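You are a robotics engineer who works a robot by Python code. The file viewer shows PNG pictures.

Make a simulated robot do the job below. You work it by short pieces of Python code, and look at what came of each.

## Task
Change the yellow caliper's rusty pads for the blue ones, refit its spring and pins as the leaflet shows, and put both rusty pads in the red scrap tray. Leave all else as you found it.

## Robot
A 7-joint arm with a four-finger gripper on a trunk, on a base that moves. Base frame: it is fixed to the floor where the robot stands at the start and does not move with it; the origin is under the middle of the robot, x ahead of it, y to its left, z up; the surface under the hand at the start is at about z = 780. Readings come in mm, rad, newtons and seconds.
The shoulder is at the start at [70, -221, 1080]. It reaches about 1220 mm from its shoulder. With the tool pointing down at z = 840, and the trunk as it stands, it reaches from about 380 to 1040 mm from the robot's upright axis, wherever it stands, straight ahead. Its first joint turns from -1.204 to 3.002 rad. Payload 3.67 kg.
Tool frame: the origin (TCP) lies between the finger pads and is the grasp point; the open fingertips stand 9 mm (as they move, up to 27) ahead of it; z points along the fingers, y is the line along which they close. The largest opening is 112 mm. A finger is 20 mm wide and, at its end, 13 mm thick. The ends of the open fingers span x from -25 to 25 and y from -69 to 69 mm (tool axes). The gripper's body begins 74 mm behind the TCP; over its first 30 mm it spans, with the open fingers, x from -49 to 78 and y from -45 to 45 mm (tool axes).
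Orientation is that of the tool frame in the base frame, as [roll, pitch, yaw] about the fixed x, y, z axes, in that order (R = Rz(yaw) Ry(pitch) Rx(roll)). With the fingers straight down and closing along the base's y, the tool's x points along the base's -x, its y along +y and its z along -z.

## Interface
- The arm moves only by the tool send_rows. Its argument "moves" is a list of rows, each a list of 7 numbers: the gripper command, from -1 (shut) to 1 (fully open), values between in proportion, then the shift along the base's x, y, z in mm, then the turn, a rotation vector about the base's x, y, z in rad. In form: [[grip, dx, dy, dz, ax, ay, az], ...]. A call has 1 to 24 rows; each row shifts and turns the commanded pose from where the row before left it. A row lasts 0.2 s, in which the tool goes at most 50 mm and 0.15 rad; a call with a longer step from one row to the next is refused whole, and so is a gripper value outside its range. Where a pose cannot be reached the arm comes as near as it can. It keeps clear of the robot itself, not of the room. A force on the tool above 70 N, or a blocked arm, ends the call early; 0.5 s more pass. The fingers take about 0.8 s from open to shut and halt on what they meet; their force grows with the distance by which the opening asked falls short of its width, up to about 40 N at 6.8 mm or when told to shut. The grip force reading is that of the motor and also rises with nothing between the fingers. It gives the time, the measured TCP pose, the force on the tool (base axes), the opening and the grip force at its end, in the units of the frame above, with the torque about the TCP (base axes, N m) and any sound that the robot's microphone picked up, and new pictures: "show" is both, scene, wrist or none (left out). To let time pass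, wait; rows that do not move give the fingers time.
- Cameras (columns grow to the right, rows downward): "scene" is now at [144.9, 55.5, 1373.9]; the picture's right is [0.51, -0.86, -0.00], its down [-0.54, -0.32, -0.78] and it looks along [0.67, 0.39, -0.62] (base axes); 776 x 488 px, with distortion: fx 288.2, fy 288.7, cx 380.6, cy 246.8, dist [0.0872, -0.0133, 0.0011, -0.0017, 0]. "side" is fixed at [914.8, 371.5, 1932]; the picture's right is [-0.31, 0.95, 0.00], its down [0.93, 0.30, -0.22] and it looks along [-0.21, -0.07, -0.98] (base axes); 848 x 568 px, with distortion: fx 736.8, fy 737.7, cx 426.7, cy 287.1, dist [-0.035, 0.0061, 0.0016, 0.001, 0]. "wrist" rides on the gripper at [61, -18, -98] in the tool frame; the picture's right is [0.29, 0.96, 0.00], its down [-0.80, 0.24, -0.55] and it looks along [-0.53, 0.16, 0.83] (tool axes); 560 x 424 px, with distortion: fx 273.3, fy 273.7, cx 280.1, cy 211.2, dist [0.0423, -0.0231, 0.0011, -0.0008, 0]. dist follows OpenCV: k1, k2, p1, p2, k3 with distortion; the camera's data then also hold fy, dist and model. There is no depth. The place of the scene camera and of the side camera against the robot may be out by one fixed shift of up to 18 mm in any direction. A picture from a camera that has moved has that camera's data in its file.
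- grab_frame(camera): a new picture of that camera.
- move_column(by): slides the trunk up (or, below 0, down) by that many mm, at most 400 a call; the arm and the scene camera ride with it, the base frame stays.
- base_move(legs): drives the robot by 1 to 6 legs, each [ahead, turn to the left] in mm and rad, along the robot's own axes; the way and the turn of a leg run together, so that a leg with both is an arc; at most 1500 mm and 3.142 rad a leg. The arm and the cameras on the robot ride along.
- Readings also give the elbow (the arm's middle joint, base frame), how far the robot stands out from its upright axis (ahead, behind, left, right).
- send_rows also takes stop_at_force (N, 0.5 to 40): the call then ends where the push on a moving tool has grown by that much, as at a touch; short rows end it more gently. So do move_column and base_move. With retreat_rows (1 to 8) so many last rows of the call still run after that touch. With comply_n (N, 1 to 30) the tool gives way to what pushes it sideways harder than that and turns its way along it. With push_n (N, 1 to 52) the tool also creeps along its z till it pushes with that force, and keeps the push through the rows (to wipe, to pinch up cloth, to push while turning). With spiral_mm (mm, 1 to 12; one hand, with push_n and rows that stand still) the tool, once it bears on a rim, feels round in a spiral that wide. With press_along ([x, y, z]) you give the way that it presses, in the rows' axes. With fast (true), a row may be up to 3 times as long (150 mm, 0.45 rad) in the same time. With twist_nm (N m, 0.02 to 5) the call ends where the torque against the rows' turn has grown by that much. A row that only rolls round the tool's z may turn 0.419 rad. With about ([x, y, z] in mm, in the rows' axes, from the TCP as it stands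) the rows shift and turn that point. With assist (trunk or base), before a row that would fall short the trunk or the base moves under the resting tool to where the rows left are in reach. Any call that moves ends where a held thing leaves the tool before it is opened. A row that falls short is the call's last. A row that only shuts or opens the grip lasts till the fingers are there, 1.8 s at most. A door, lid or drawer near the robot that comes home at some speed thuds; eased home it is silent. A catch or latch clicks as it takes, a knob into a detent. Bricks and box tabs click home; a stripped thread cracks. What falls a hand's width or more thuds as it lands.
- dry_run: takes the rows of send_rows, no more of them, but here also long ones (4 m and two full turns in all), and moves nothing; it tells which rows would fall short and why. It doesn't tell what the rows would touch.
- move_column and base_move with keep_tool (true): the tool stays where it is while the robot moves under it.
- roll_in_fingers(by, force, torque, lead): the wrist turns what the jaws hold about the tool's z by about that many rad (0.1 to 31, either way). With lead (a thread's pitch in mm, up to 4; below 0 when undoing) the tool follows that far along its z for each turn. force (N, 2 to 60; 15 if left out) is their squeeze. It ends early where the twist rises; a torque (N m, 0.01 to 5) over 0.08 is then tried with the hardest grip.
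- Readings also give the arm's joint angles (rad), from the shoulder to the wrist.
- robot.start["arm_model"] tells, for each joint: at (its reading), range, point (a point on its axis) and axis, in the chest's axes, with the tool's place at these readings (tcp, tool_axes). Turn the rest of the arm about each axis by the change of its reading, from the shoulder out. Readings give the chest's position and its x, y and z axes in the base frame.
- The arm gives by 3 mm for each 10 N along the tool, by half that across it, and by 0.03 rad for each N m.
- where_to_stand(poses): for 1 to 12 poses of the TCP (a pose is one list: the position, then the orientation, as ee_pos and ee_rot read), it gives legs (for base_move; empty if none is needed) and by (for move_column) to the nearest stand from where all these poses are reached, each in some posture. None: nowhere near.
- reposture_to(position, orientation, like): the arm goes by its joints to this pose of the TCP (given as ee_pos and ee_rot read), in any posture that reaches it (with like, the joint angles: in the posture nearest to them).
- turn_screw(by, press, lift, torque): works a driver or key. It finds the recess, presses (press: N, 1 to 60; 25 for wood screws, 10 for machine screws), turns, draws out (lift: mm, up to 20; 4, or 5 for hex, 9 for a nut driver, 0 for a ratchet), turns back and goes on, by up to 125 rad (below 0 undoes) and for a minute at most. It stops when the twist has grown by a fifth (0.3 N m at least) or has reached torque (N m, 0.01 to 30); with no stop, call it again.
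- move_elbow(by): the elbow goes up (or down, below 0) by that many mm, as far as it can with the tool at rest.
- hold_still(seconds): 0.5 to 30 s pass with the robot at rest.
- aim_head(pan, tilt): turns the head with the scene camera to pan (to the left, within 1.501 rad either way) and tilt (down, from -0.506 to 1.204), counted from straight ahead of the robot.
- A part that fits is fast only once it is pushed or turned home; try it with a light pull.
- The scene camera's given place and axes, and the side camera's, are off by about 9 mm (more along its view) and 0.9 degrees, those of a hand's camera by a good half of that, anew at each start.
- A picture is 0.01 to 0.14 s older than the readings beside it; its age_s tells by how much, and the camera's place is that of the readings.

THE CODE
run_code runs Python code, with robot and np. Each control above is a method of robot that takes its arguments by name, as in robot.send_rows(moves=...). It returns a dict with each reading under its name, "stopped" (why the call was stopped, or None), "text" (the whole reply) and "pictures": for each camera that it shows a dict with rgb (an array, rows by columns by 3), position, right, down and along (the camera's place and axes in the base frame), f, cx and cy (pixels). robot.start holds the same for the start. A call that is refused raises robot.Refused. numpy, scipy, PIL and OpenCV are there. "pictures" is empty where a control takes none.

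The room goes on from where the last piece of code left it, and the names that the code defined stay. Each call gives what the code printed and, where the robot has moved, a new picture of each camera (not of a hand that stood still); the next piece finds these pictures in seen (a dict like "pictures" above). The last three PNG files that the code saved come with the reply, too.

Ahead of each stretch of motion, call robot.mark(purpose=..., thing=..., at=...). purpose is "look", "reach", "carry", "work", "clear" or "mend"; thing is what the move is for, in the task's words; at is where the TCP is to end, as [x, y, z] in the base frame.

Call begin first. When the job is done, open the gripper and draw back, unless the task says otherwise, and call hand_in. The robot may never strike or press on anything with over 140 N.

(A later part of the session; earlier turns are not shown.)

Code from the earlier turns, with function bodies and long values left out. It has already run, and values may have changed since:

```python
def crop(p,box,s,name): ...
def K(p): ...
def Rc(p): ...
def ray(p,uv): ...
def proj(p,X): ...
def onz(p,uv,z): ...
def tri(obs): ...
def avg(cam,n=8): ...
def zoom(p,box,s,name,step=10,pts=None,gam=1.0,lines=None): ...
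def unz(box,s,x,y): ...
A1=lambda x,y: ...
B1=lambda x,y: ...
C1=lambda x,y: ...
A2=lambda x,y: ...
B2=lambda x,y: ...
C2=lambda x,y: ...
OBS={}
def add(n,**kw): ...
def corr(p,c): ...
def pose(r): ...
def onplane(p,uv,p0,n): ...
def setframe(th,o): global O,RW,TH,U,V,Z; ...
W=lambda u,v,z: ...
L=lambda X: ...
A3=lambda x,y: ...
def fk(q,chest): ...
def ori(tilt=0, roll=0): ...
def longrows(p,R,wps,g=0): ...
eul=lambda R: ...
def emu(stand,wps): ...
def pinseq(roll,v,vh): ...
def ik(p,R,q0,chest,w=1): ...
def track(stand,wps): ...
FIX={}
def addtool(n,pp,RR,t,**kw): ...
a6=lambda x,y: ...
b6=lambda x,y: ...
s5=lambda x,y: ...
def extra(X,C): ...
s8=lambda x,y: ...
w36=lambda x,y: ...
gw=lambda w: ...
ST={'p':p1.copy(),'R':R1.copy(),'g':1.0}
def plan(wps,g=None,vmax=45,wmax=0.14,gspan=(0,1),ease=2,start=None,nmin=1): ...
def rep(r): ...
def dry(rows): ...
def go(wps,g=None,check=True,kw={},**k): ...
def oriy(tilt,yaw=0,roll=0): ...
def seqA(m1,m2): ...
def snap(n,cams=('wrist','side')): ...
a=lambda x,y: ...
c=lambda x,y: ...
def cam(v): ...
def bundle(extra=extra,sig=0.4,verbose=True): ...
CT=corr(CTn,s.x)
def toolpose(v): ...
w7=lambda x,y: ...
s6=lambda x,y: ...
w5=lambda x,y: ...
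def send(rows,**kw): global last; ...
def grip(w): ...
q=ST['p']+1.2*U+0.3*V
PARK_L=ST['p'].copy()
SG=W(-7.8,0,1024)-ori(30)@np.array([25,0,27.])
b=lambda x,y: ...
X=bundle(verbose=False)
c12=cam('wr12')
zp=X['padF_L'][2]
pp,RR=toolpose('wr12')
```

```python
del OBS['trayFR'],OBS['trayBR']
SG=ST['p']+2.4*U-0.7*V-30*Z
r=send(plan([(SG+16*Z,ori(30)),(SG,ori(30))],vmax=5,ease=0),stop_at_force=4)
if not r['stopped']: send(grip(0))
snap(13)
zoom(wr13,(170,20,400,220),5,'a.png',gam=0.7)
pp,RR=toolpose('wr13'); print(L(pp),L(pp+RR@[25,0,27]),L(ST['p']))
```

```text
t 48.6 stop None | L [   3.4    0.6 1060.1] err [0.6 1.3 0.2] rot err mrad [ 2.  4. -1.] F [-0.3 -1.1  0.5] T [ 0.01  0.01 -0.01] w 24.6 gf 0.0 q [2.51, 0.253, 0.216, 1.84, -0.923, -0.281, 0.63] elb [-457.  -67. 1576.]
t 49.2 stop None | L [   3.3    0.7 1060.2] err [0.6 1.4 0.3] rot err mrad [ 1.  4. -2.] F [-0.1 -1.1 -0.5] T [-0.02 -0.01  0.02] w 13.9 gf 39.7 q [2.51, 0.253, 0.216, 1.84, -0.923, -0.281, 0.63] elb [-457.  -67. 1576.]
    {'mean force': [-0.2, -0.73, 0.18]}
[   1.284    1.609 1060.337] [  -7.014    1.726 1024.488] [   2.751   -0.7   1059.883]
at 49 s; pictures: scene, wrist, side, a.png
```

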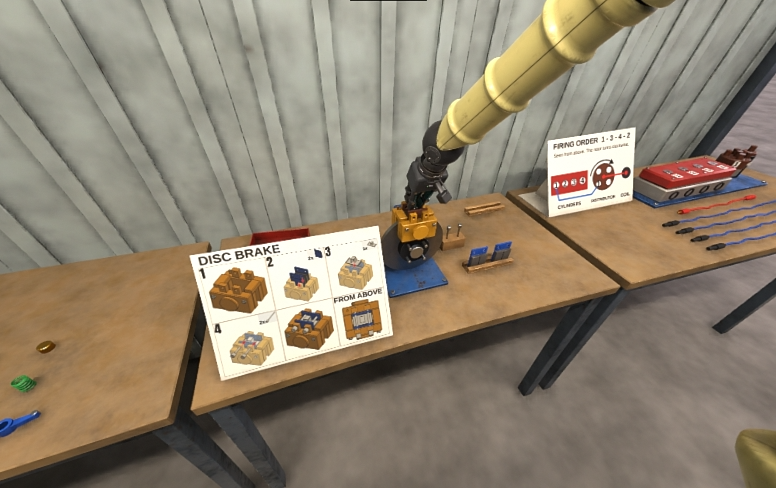

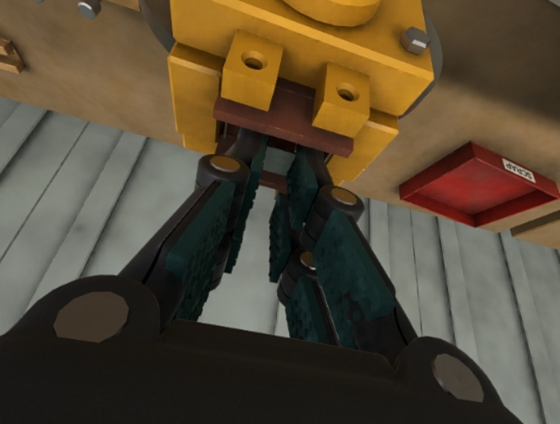

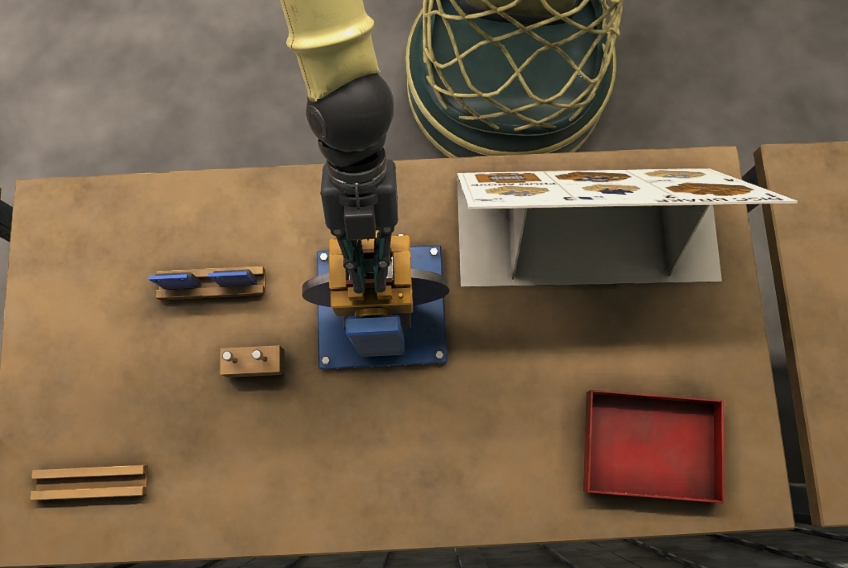

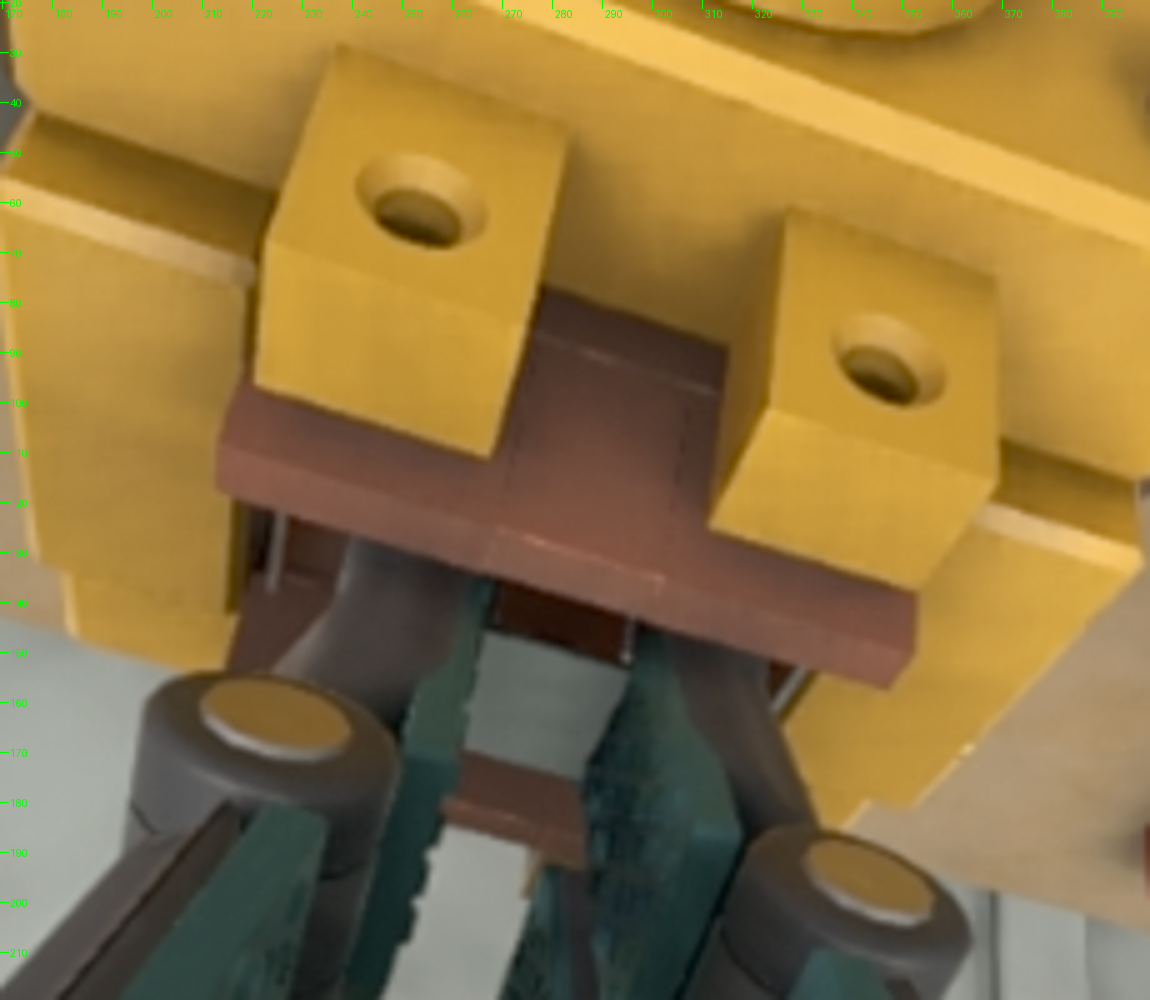

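```python
add('lugholeR',wr13=b(421,201)); add('lugholeL',wr13=b(888,360)); add('lugFR',wr13=b(386,356)); add('lugFL',wr13=b(850,504))
SP=W(-125,-150,827)
robot.mark(purpose='carry',thing="spring",at=SP.tolist())
r=send(plan([(SG+42*Z,ori(30))],vmax=5,ease=0),stop_at_force=12)
snap(14)
zoom(wr14,(170,0,400,200),5,'a.png',gam=0.7)
zoom(sd14,(315,190,425,320),8,'b.png',gam=0.8)
```

```text
t 51.4 stop None | L [   1.2   -0.1 1103.4] err [-1.5  0.6  1.5] rot err mrad [ 2.  4. -1.] F [-0.3  0.3 -0.2] T [0.04 0.01 0.01] w 13.9 gf 39.5 q [2.555, 0.302, 0.264, 1.827, -0.909, -0.375, 0.593] elb [-481.  -87. 1589.]
at 51 s; pictures: scene, wrist, side, a.png, b.png
```

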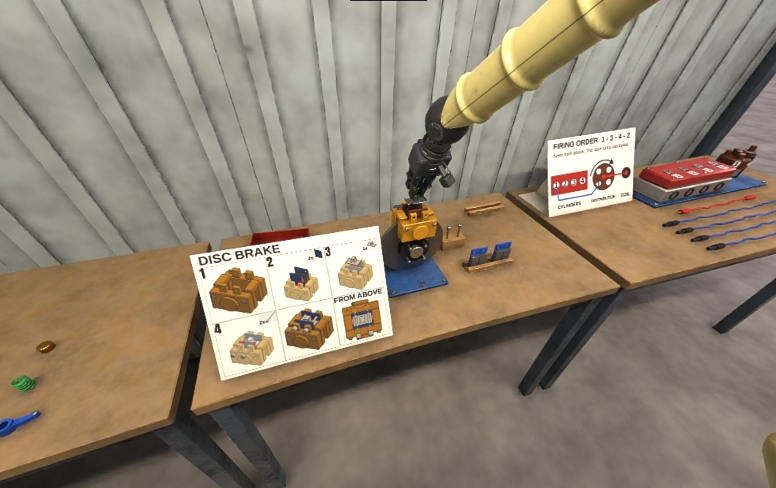

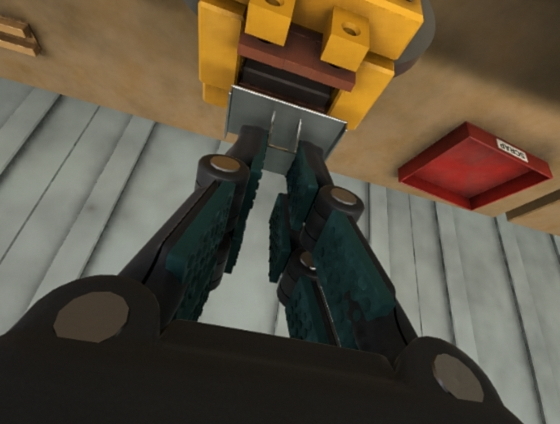

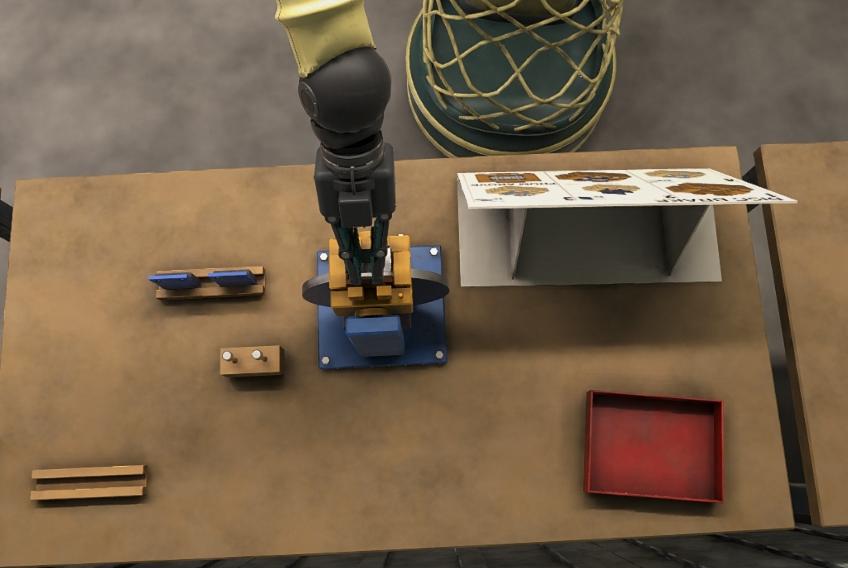

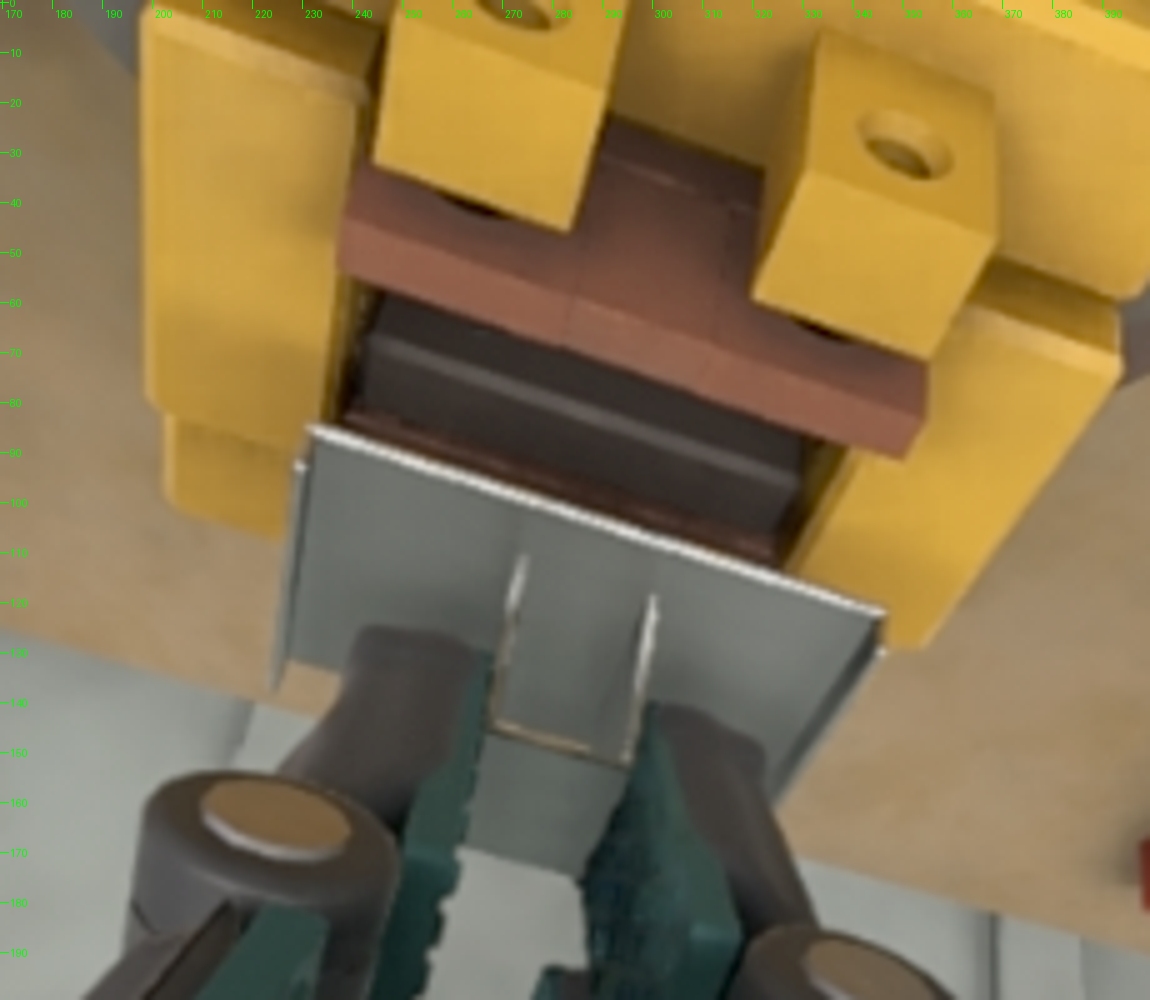

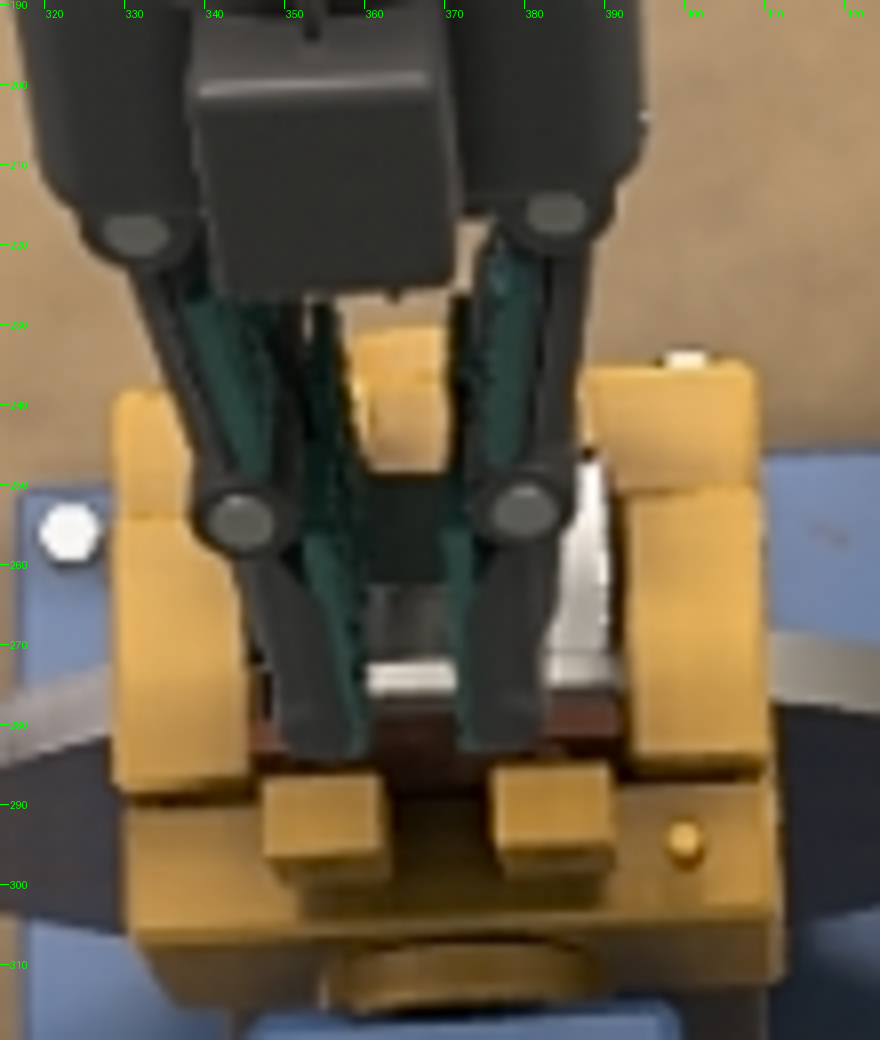

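```python
r=go([(W(-45,-70,1105),ori(30)),(W(-110,-140,1010),ori(30)),(SP+16*Z,ori(30))],vmax=45)
if r and not r['stopped']:
    r=send(plan([(SP-6*Z,ori(30))],vmax=2.5,ease=0),stop_at_force=2.5)
snap(15)
zoom(wr15,(170,0,400,200),5,'a.png',gam=0.7); print(L(ST['p']))
```

```text
t 54.2 stop None | L [-126.2 -147.   845.8] err [-1.2  3.   2.8] rot err mrad [-5.  3. -1.] F [-0.3  0.4  0.7] T [-0.02 -0.01 -0.02] w 13.9 gf 40.2 q [2.264, 0.143, -0.243, 2.002, -0.894, 0.37, 0.532] elb [-364.  -42. 1488.]
t 56.4 stop stopped in row 9: the force on the tool changed by as much as was asked; the commanded pose now lies on the row's line, as far along as the tool got | L [-123.5 -148.5  828.1] err [1.5 1.5 0. ] rot err mrad [-5.  3. -1.] F [ 1.  -0.5  1.7] T [-0.01  0.02 -0.01] w 13.9 gf 39.8 q [2.229, 0.143, -0.244, 1.984, -0.878, 0.389, 0.52] elb [-353.  -44. 1478.]
    {'stopped in row 9': "the force on the tool changed by as much as was asked; the commanded pose now lies on the row's line, as far along as the tool got"}
[-125.  -150.   828.1]
at 56 s; pictures: scene, wrist, side, a.png
```

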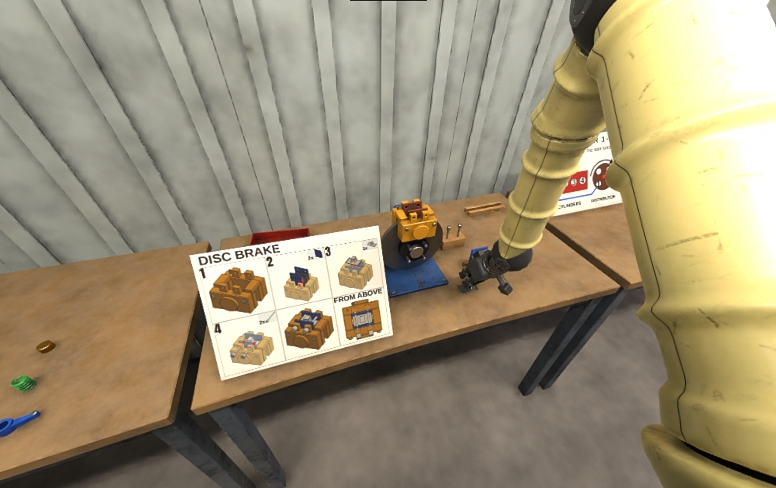

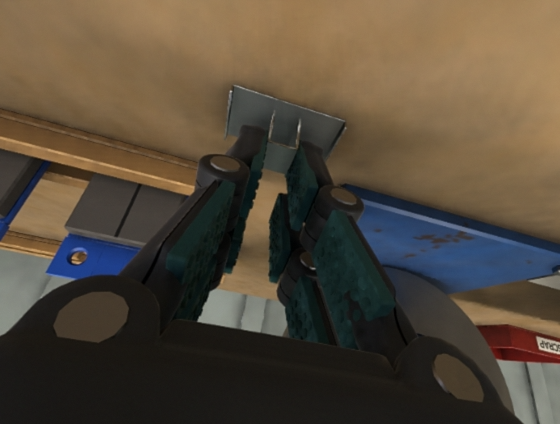

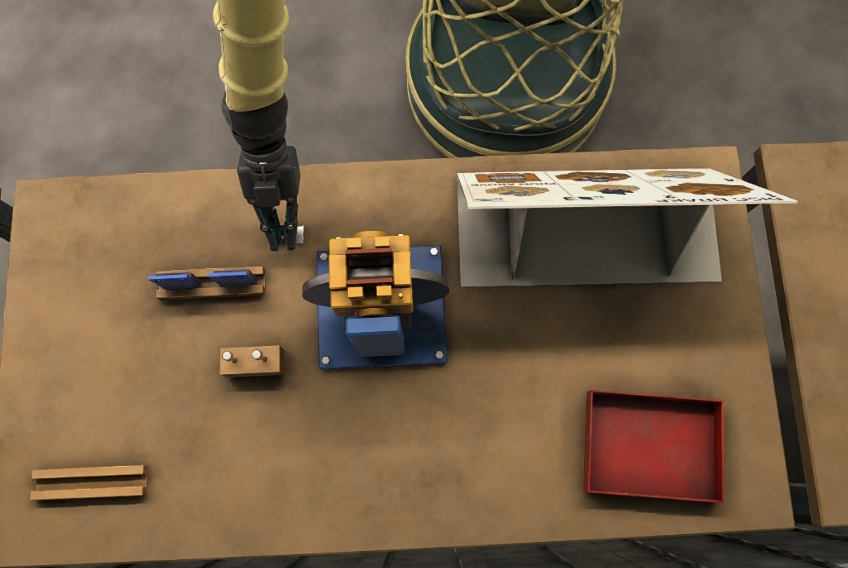

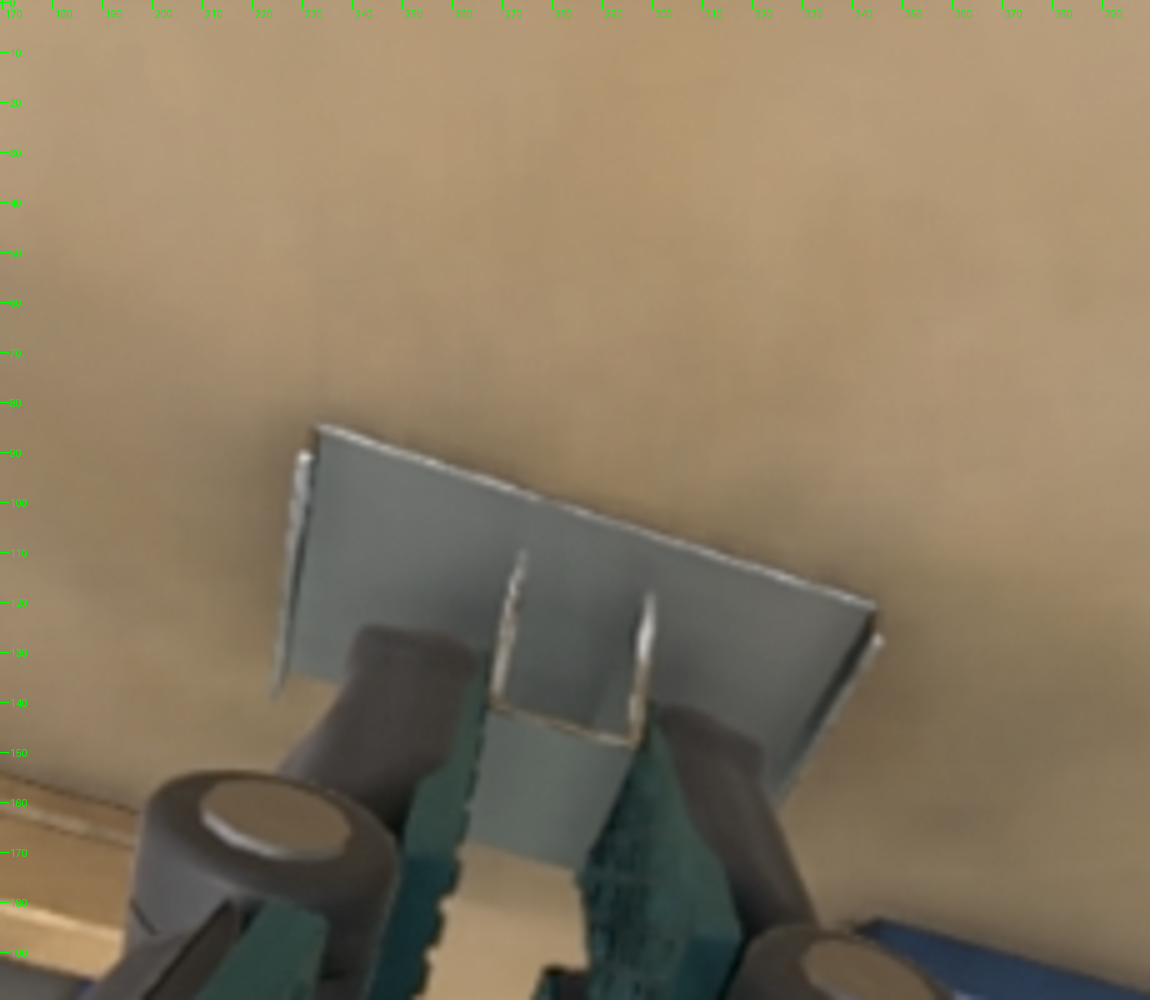

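```python
SP=ST['p'].copy()
sd=cam('sd0')
for qq in [(588,391),(723.3,400.5),(723.5,503),(585,492)]: print(L(onz(sd,qq,809)).round())
G1=W(-34.5,0,1048.5)
base_=[(SP+40*Z,ori(30)),(W(-120,-110,1030),ori(15)),(G1+40*Z,ori(0)),(G1,ori(0)),(G1+95*Z,ori(0))]
for v_ in (445,360):
  for yaw in (-7,15):
    w=base_+[(W(130,200,1130),oriy(20,yaw)),(W(200,v_,1000),oriy(33,yaw)),(W(200,v_,860),oriy(33,yaw))]
    print(v_,yaw,robot.dry_run(moves=longrows(ST['p'],ST['R'],w))['text'])
zoom(sd15,(315,220,425,320),10,'b.png',gam=0.55)
zoom(sd15,(570,375,740,520),6,'c.png',gam=0.7)
```

```text
[151. 309. 809.]
[175. 513. 809.]
[324. 493. 809.]
[298. 291. 809.]
445 -7 every row is in reach
445 15 every row is in reach
360 -7 every row is in reach
360 15 every row is in reach
at 56 s; pictures: scene, wrist, side, b.png, c.png
```

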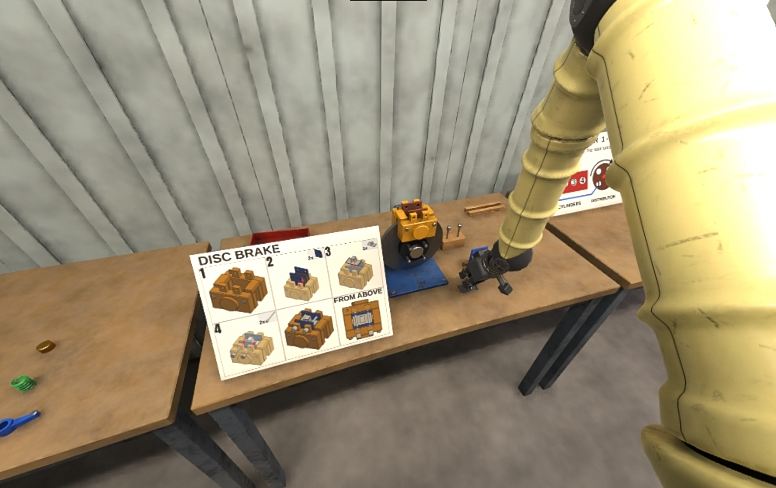

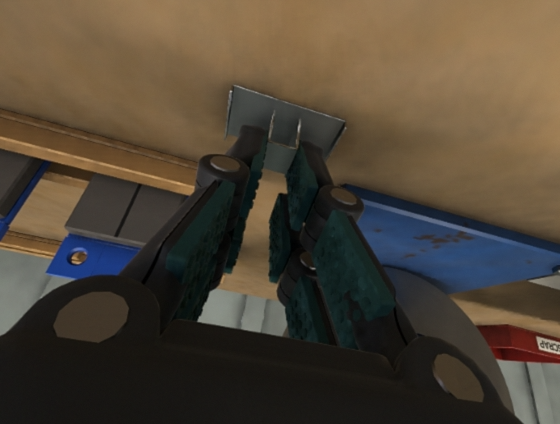

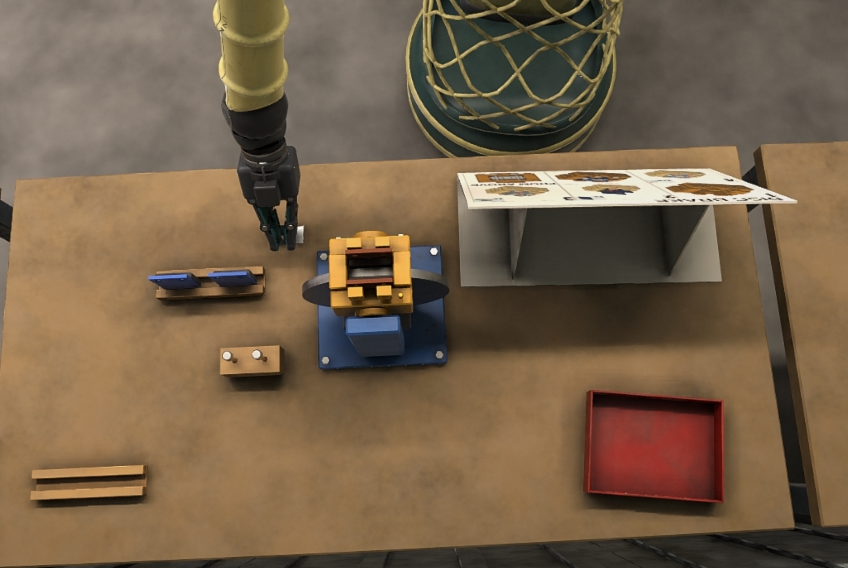

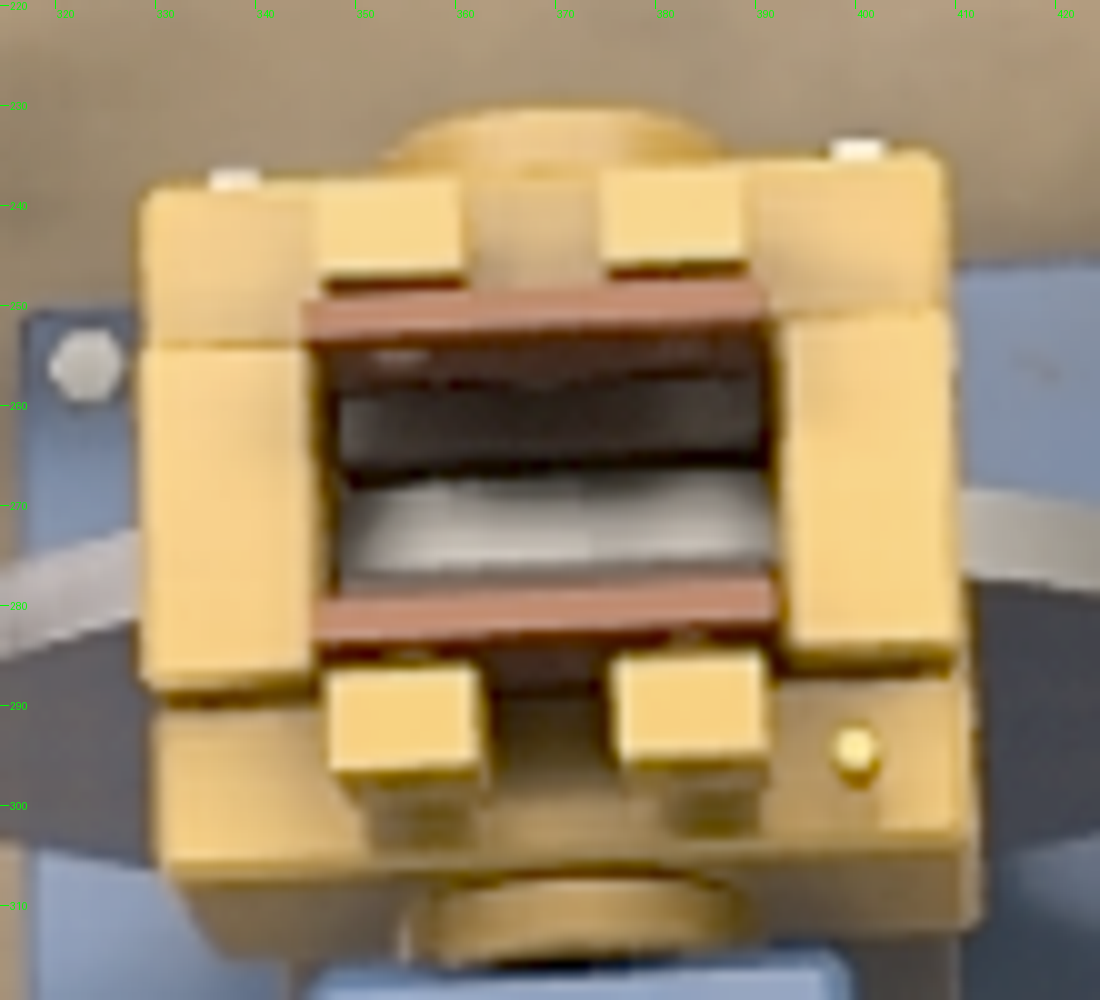

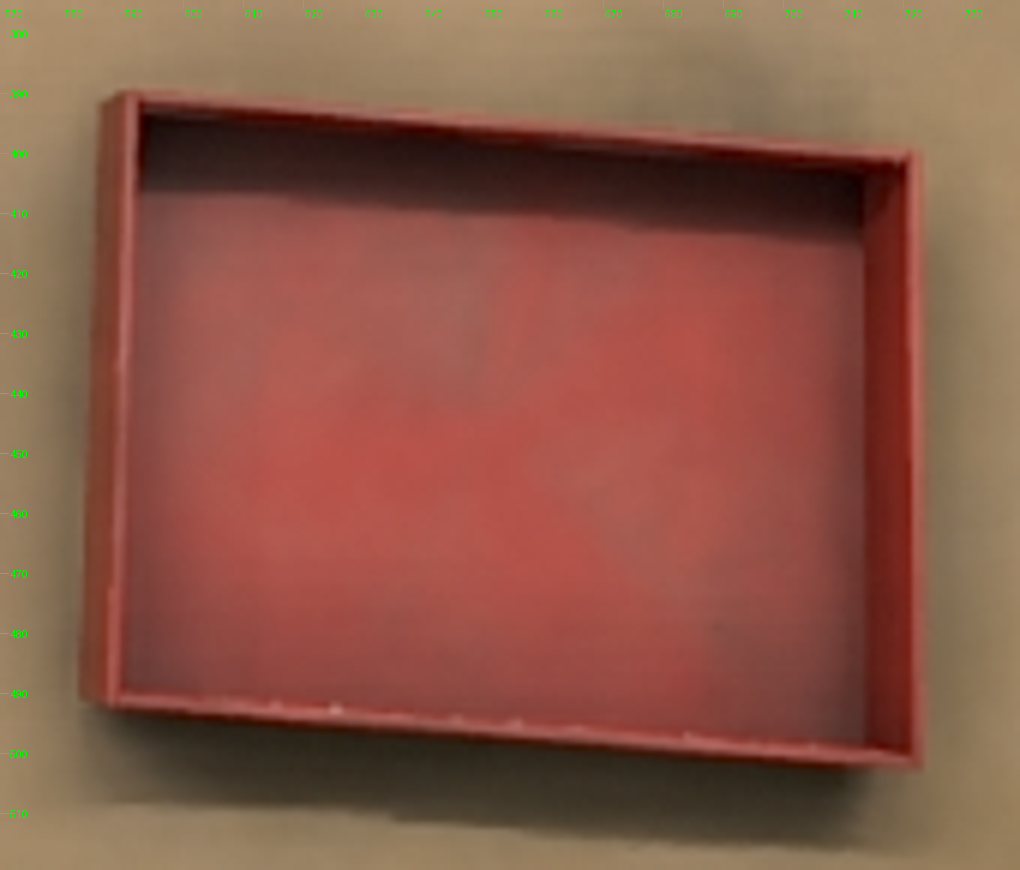

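```python
robot.mark(purpose='clear',thing="spring",at=(SP+30*Z).tolist())
send(grip(26))
G1=W(-34.5,0,1047)
robot.mark(purpose='reach',thing="front rusty pad",at=G1.tolist())
go([(SP+35*Z,ori(30)),(W(-120,-120,1000),ori(18)),(W(-75,-40,1085),ori(5)),(G1+35*Z,ori(0))],gw(73),gspan=(0.25,0.8))
snap(16,('wrist',))
zoom(wr16,(150,40,410,260),4.5,'a.png',gam=0.7,pts=proj(cam('wr16'),[X[n] for n in X if n not in FIX]))
pp,RR=toolpose('wr16'); print(L(pp),L(pp+RR@[-15,0,26]),L(ST['p']))
```

```text
t 57.0 stop None | L [-123.4 -148.7  827.9] err [ 1.6  1.3 -0.2] rot err mrad [-3.  3. -0.] F [-0.2  0.4 -0.5] T [ 0.01 -0.01 -0.01] w 25.9 gf 0.1 q [2.229, 0.145, -0.244, 1.984, -0.88, 0.387, 0.522] elb [-353.  -42. 1473.]
    {'mean force': [0.36, -0.26, 0.49]}
t 60.1 stop None | L [ -34.5    1.4 1082.8] err [-0.   1.4  0.8] rot err mrad [1. 5. 0.] F [ 0.6 -1.4  0.4] T [ 0.    0.01 -0.01] w 73.6 gf 0.0 q [2.412, 0.36, 0.424, 1.614, -0.648, -1.018, 0.33] elb [-439. -116. 1532.]
[ -34.084    1.006 1083.419] [ -19.217    1.063 1057.343] [ -34.5    0.  1082. ]
at 60 s; pictures: scene, wrist, side, a.png
```

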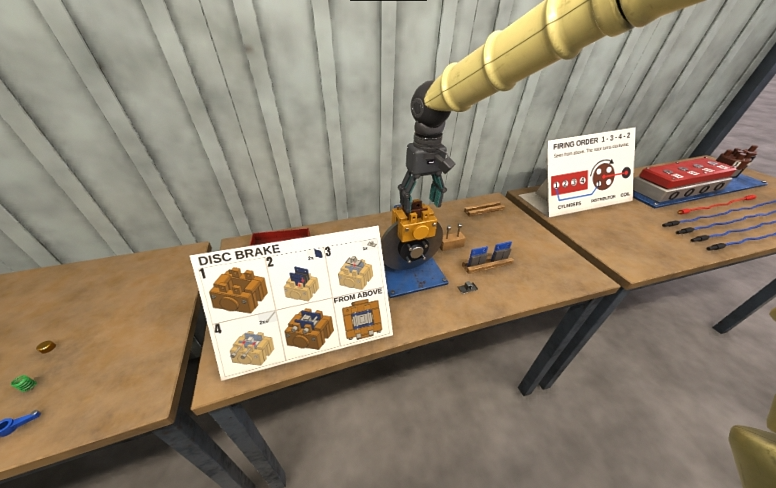

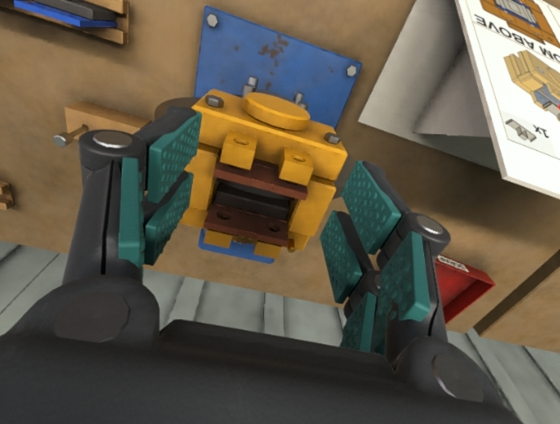

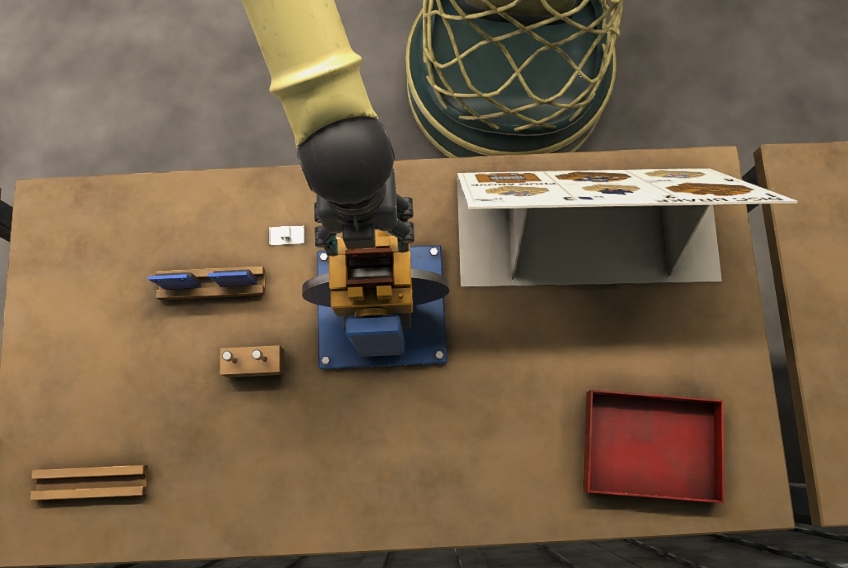

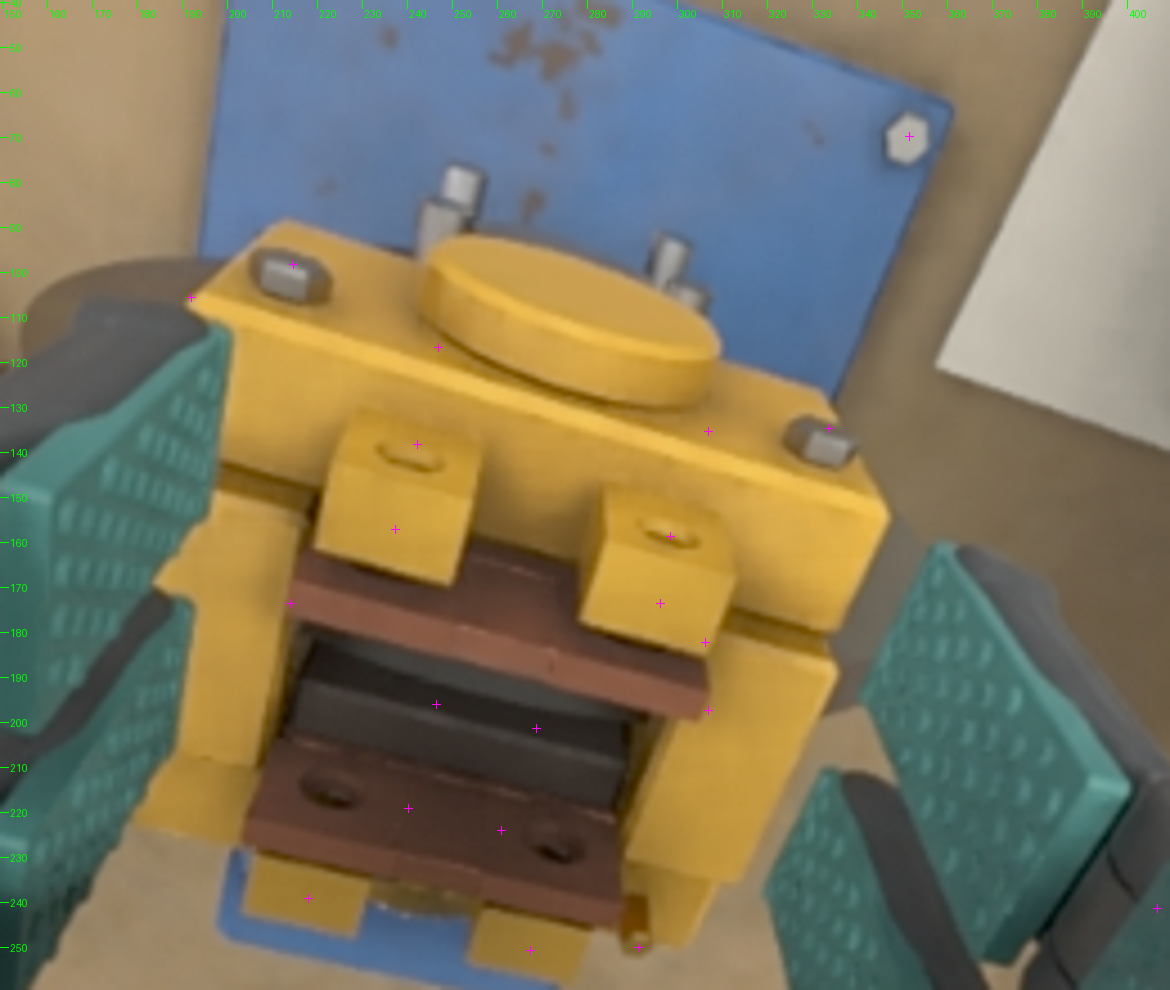

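```python
G1=G1-0.6*V-0.5*Z
r=send(plan([(G1,ori(0))],vmax=14)+grip(0))
if 55<r['width']<61 and np.linalg.norm(r['ft_force'])<6:
    robot.mark(purpose='work',thing="front rusty pad",at=(G1+92*Z).tolist())
    r=send(plan([(G1+20*Z,ori(0))],vmax=5,ease=0),stop_at_force=25)
    if not r['stopped'] and np.linalg.norm(r['ft_force'])<12: send(plan([(G1+92*Z,ori(0))],vmax=16,ease=1))
snap(17,('wrist','side','scene'))
zoom(wr17,(150,40,410,260),4.5,'a.png',gam=0.7)
zoom(sd17,(315,220,425,320),10,'b.png',gam=0.55)
```

```text
t 62.4 stop None | L [ -34.    -1.  1045.7] err [ 0.5 -0.4 -0.8] rot err mrad [1. 5. 2.] F [0.3 0.8 0.5] T [ 0.    0.03 -0.02] w 58.1 gf 39.7 q [2.377, 0.353, 0.403, 1.63, -0.658, -0.96, 0.333] elb [-428. -112. 1521.]
t 64.1 stop None | L [ -34.9   -1.8 1065. ] err [-0.4 -1.2 -1.5] rot err mrad [3. 4. 1.] F [ 1.   0.  -2.3] T [-0.01 -0.04  0.  ] w 58.1 gf 39.7 q [2.398, 0.36, 0.414, 1.627, -0.656, -0.988, 0.333] elb [-435. -117. 1529.]
t 65.9 stop None | L [ -35.3   -0.4 1138.5] err [-0.8  0.2  0. ] rot err mrad [-2. -1.  0.] F [ 0.  -0.4 -2.5] T [-0.04  0.03  0.01] w 58.1 gf 40.0 q [2.47, 0.367, 0.438, 1.59, -0.623, -1.094, 0.311] elb [-460. -112. 1554.]
at 66 s; pictures: scene, wrist, side, a.png, b.png
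```

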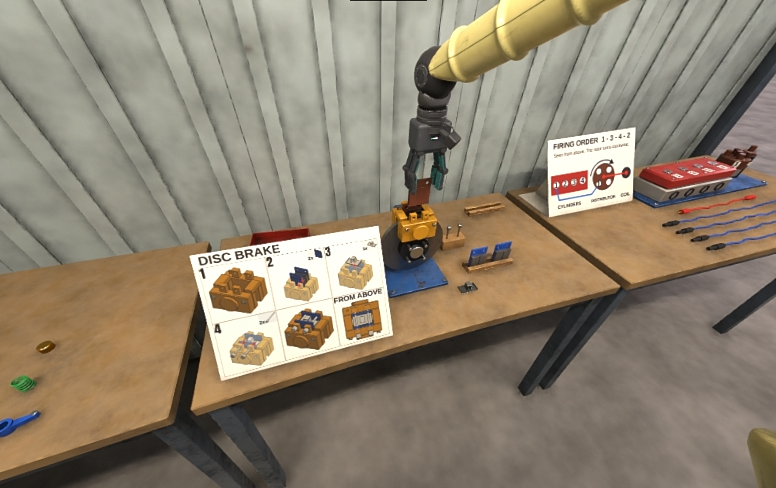

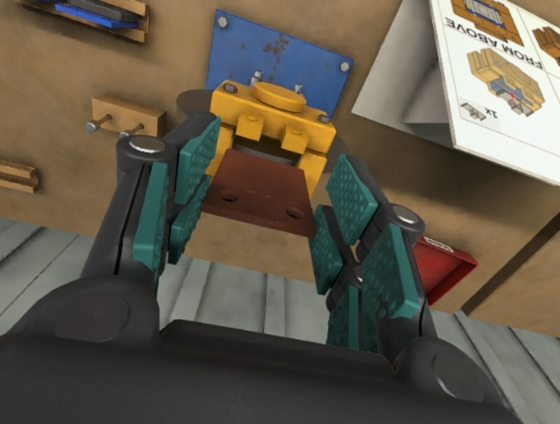

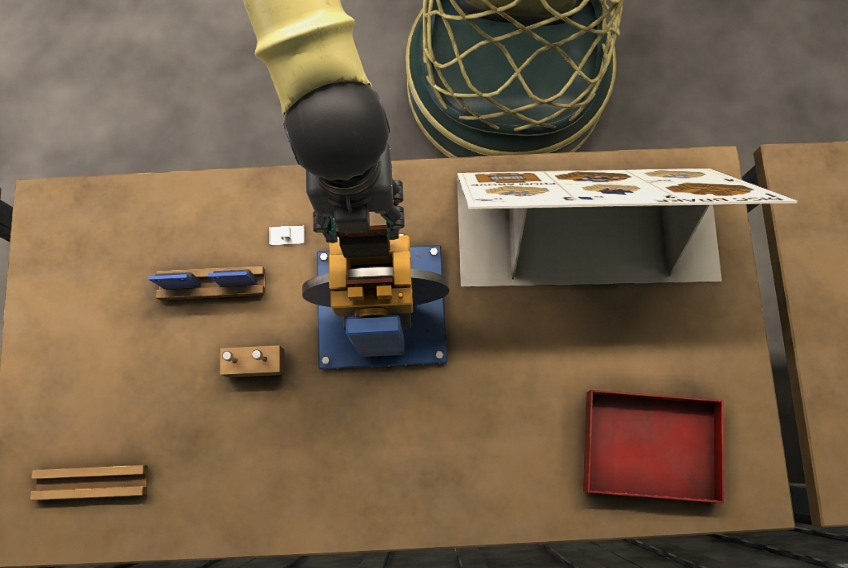

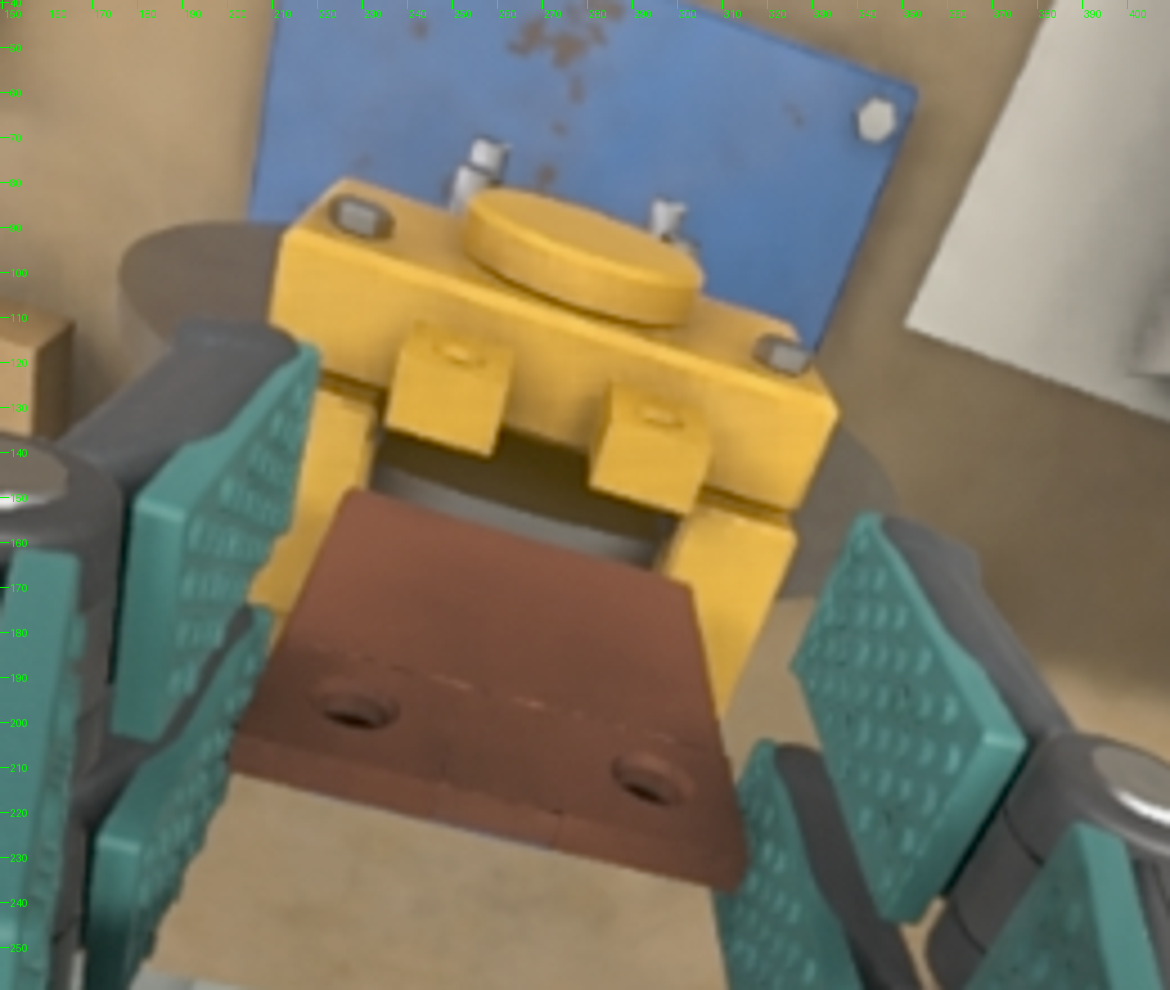

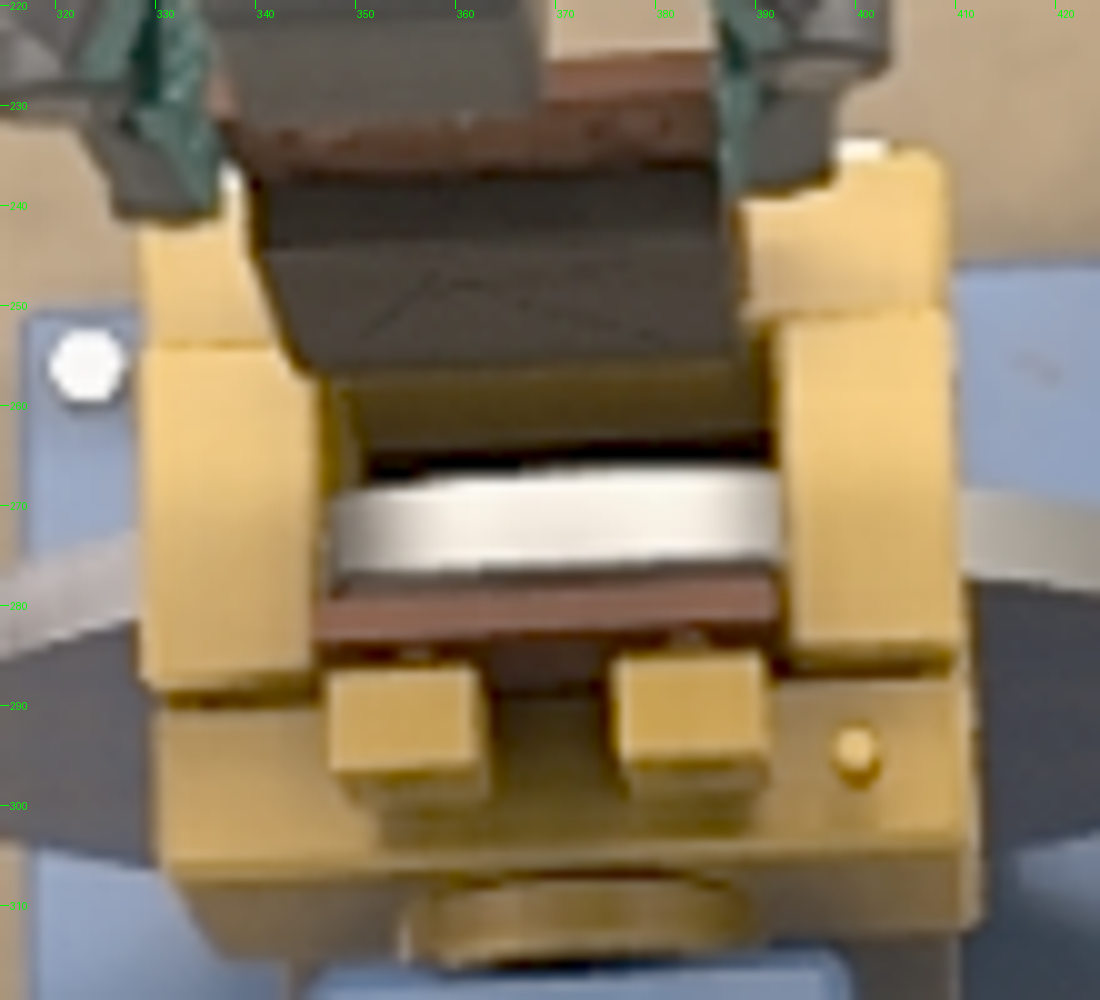

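```python
b45=lambda x,y:unz((150,40),4.5,x,y); ey=np.array([0,1.,0])
for qq,y in [((349,488),-29),((694,585),29),((238,737),-29),((750,855),29),((229,772),-29),((737,893),29)]: print(onplane(CT,b45(*qq),(0,y,0),ey).round(1),onplane(CT,b45(*qq),(-12.3,0,0),np.array([1.,0,0])).round(1))
lt,e=tri([(cam('wr16'),np.array((503,179.))),(cam('wr1'),w36(594,356)),(cam('wr2'),unz((0,0),2.2,778,313)),(cam('sd0'),np.array((468,208.)))]); print('leaflet top',L(lt),e)
ta=RW@np.array([0.993,-0.122,0]); tb=RW@np.array([0.122,0.993,0]); TC=W(237,401.5,784)
RT=oriy(28,5); T1=TC+16*ta+40*tb-RT@np.array([-12.5,0,86]); print(L(T1))
robot.mark(purpose='carry',thing="front rusty pad",at=T1.tolist())
r=go([(W(110,170,1135),oriy(12,3)),(T1+190*Z-25*V,oriy(25,5)),(T1+70*Z,RT)],vmax=42)
def fore(r,tp,tR):
    x,y,h=r['robot x, y, heading']; Rb=np.array(r['chest axes']).T; c=np.array(r['chest position']); q=np.array(r['joint angles'])
    for lab,qq in (('now',q),('then',ik(Rb.T@(tp-c),Rb.T@tR,q,np.zeros(3))[0])):
        pts=fk(qq,np.zeros(3))[2]; a_,b_=L(Rb@pts[4]+c),L(Rb@pts[5]+c); d=(a_-b_)[[0,2]]; d/=np.linalg.norm(d); w=(L(lt)-b_)[[0,2]]
        print(lab,'wrist',b_.round(),'axis to leaflet edge',abs(d[0]*w[1]-d[1]*w[0]).round())
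fore(r,T1,RT)
```

```text
[-15.1 -29.   88.8] [-12.3 -28.5  82.2]
[-14.7  29.   88.5] [-12.3  27.7  82.8]
[-15.  -29.   13.8] [-12.3 -28.5  10. ]
[-12.4  29.   11.8] [-12.3  28.9  11.6]
[-18.2 -29.   11.7] [-12.3 -27.9   3.6]
[-17.   29.   10.4] [-12.3  26.5   3.9]
leaflet top [ -67.565  129.572 1042.757] [array([ 2.6, -1.4]), array([-0.1,  1. ]), array([-1.2, -1.7]), array([ 0.7, -0.4])]
[206.552 434.787 854.065]
t 69.7 stop None | L [205.4 434.8 922.8] err [-1.1  0.  -1.3] rot err mrad [-4.  5.  0.] F [-0.   0.5 -2.7] T [0.   0.09 0.01] w 58.1 gf 39.5 q [1.936, -0.326, 0.508, 0.942, -0.787, -0.632, 0.712] elb [-270.  212. 1333.]
now wrist [ 104.  426. 1120.] axis to leaflet edge 161.0
then wrist [ 103.  426. 1050.] axis to leaflet edge 111.0
at 70 s; pictures: scene, wrist, side
```

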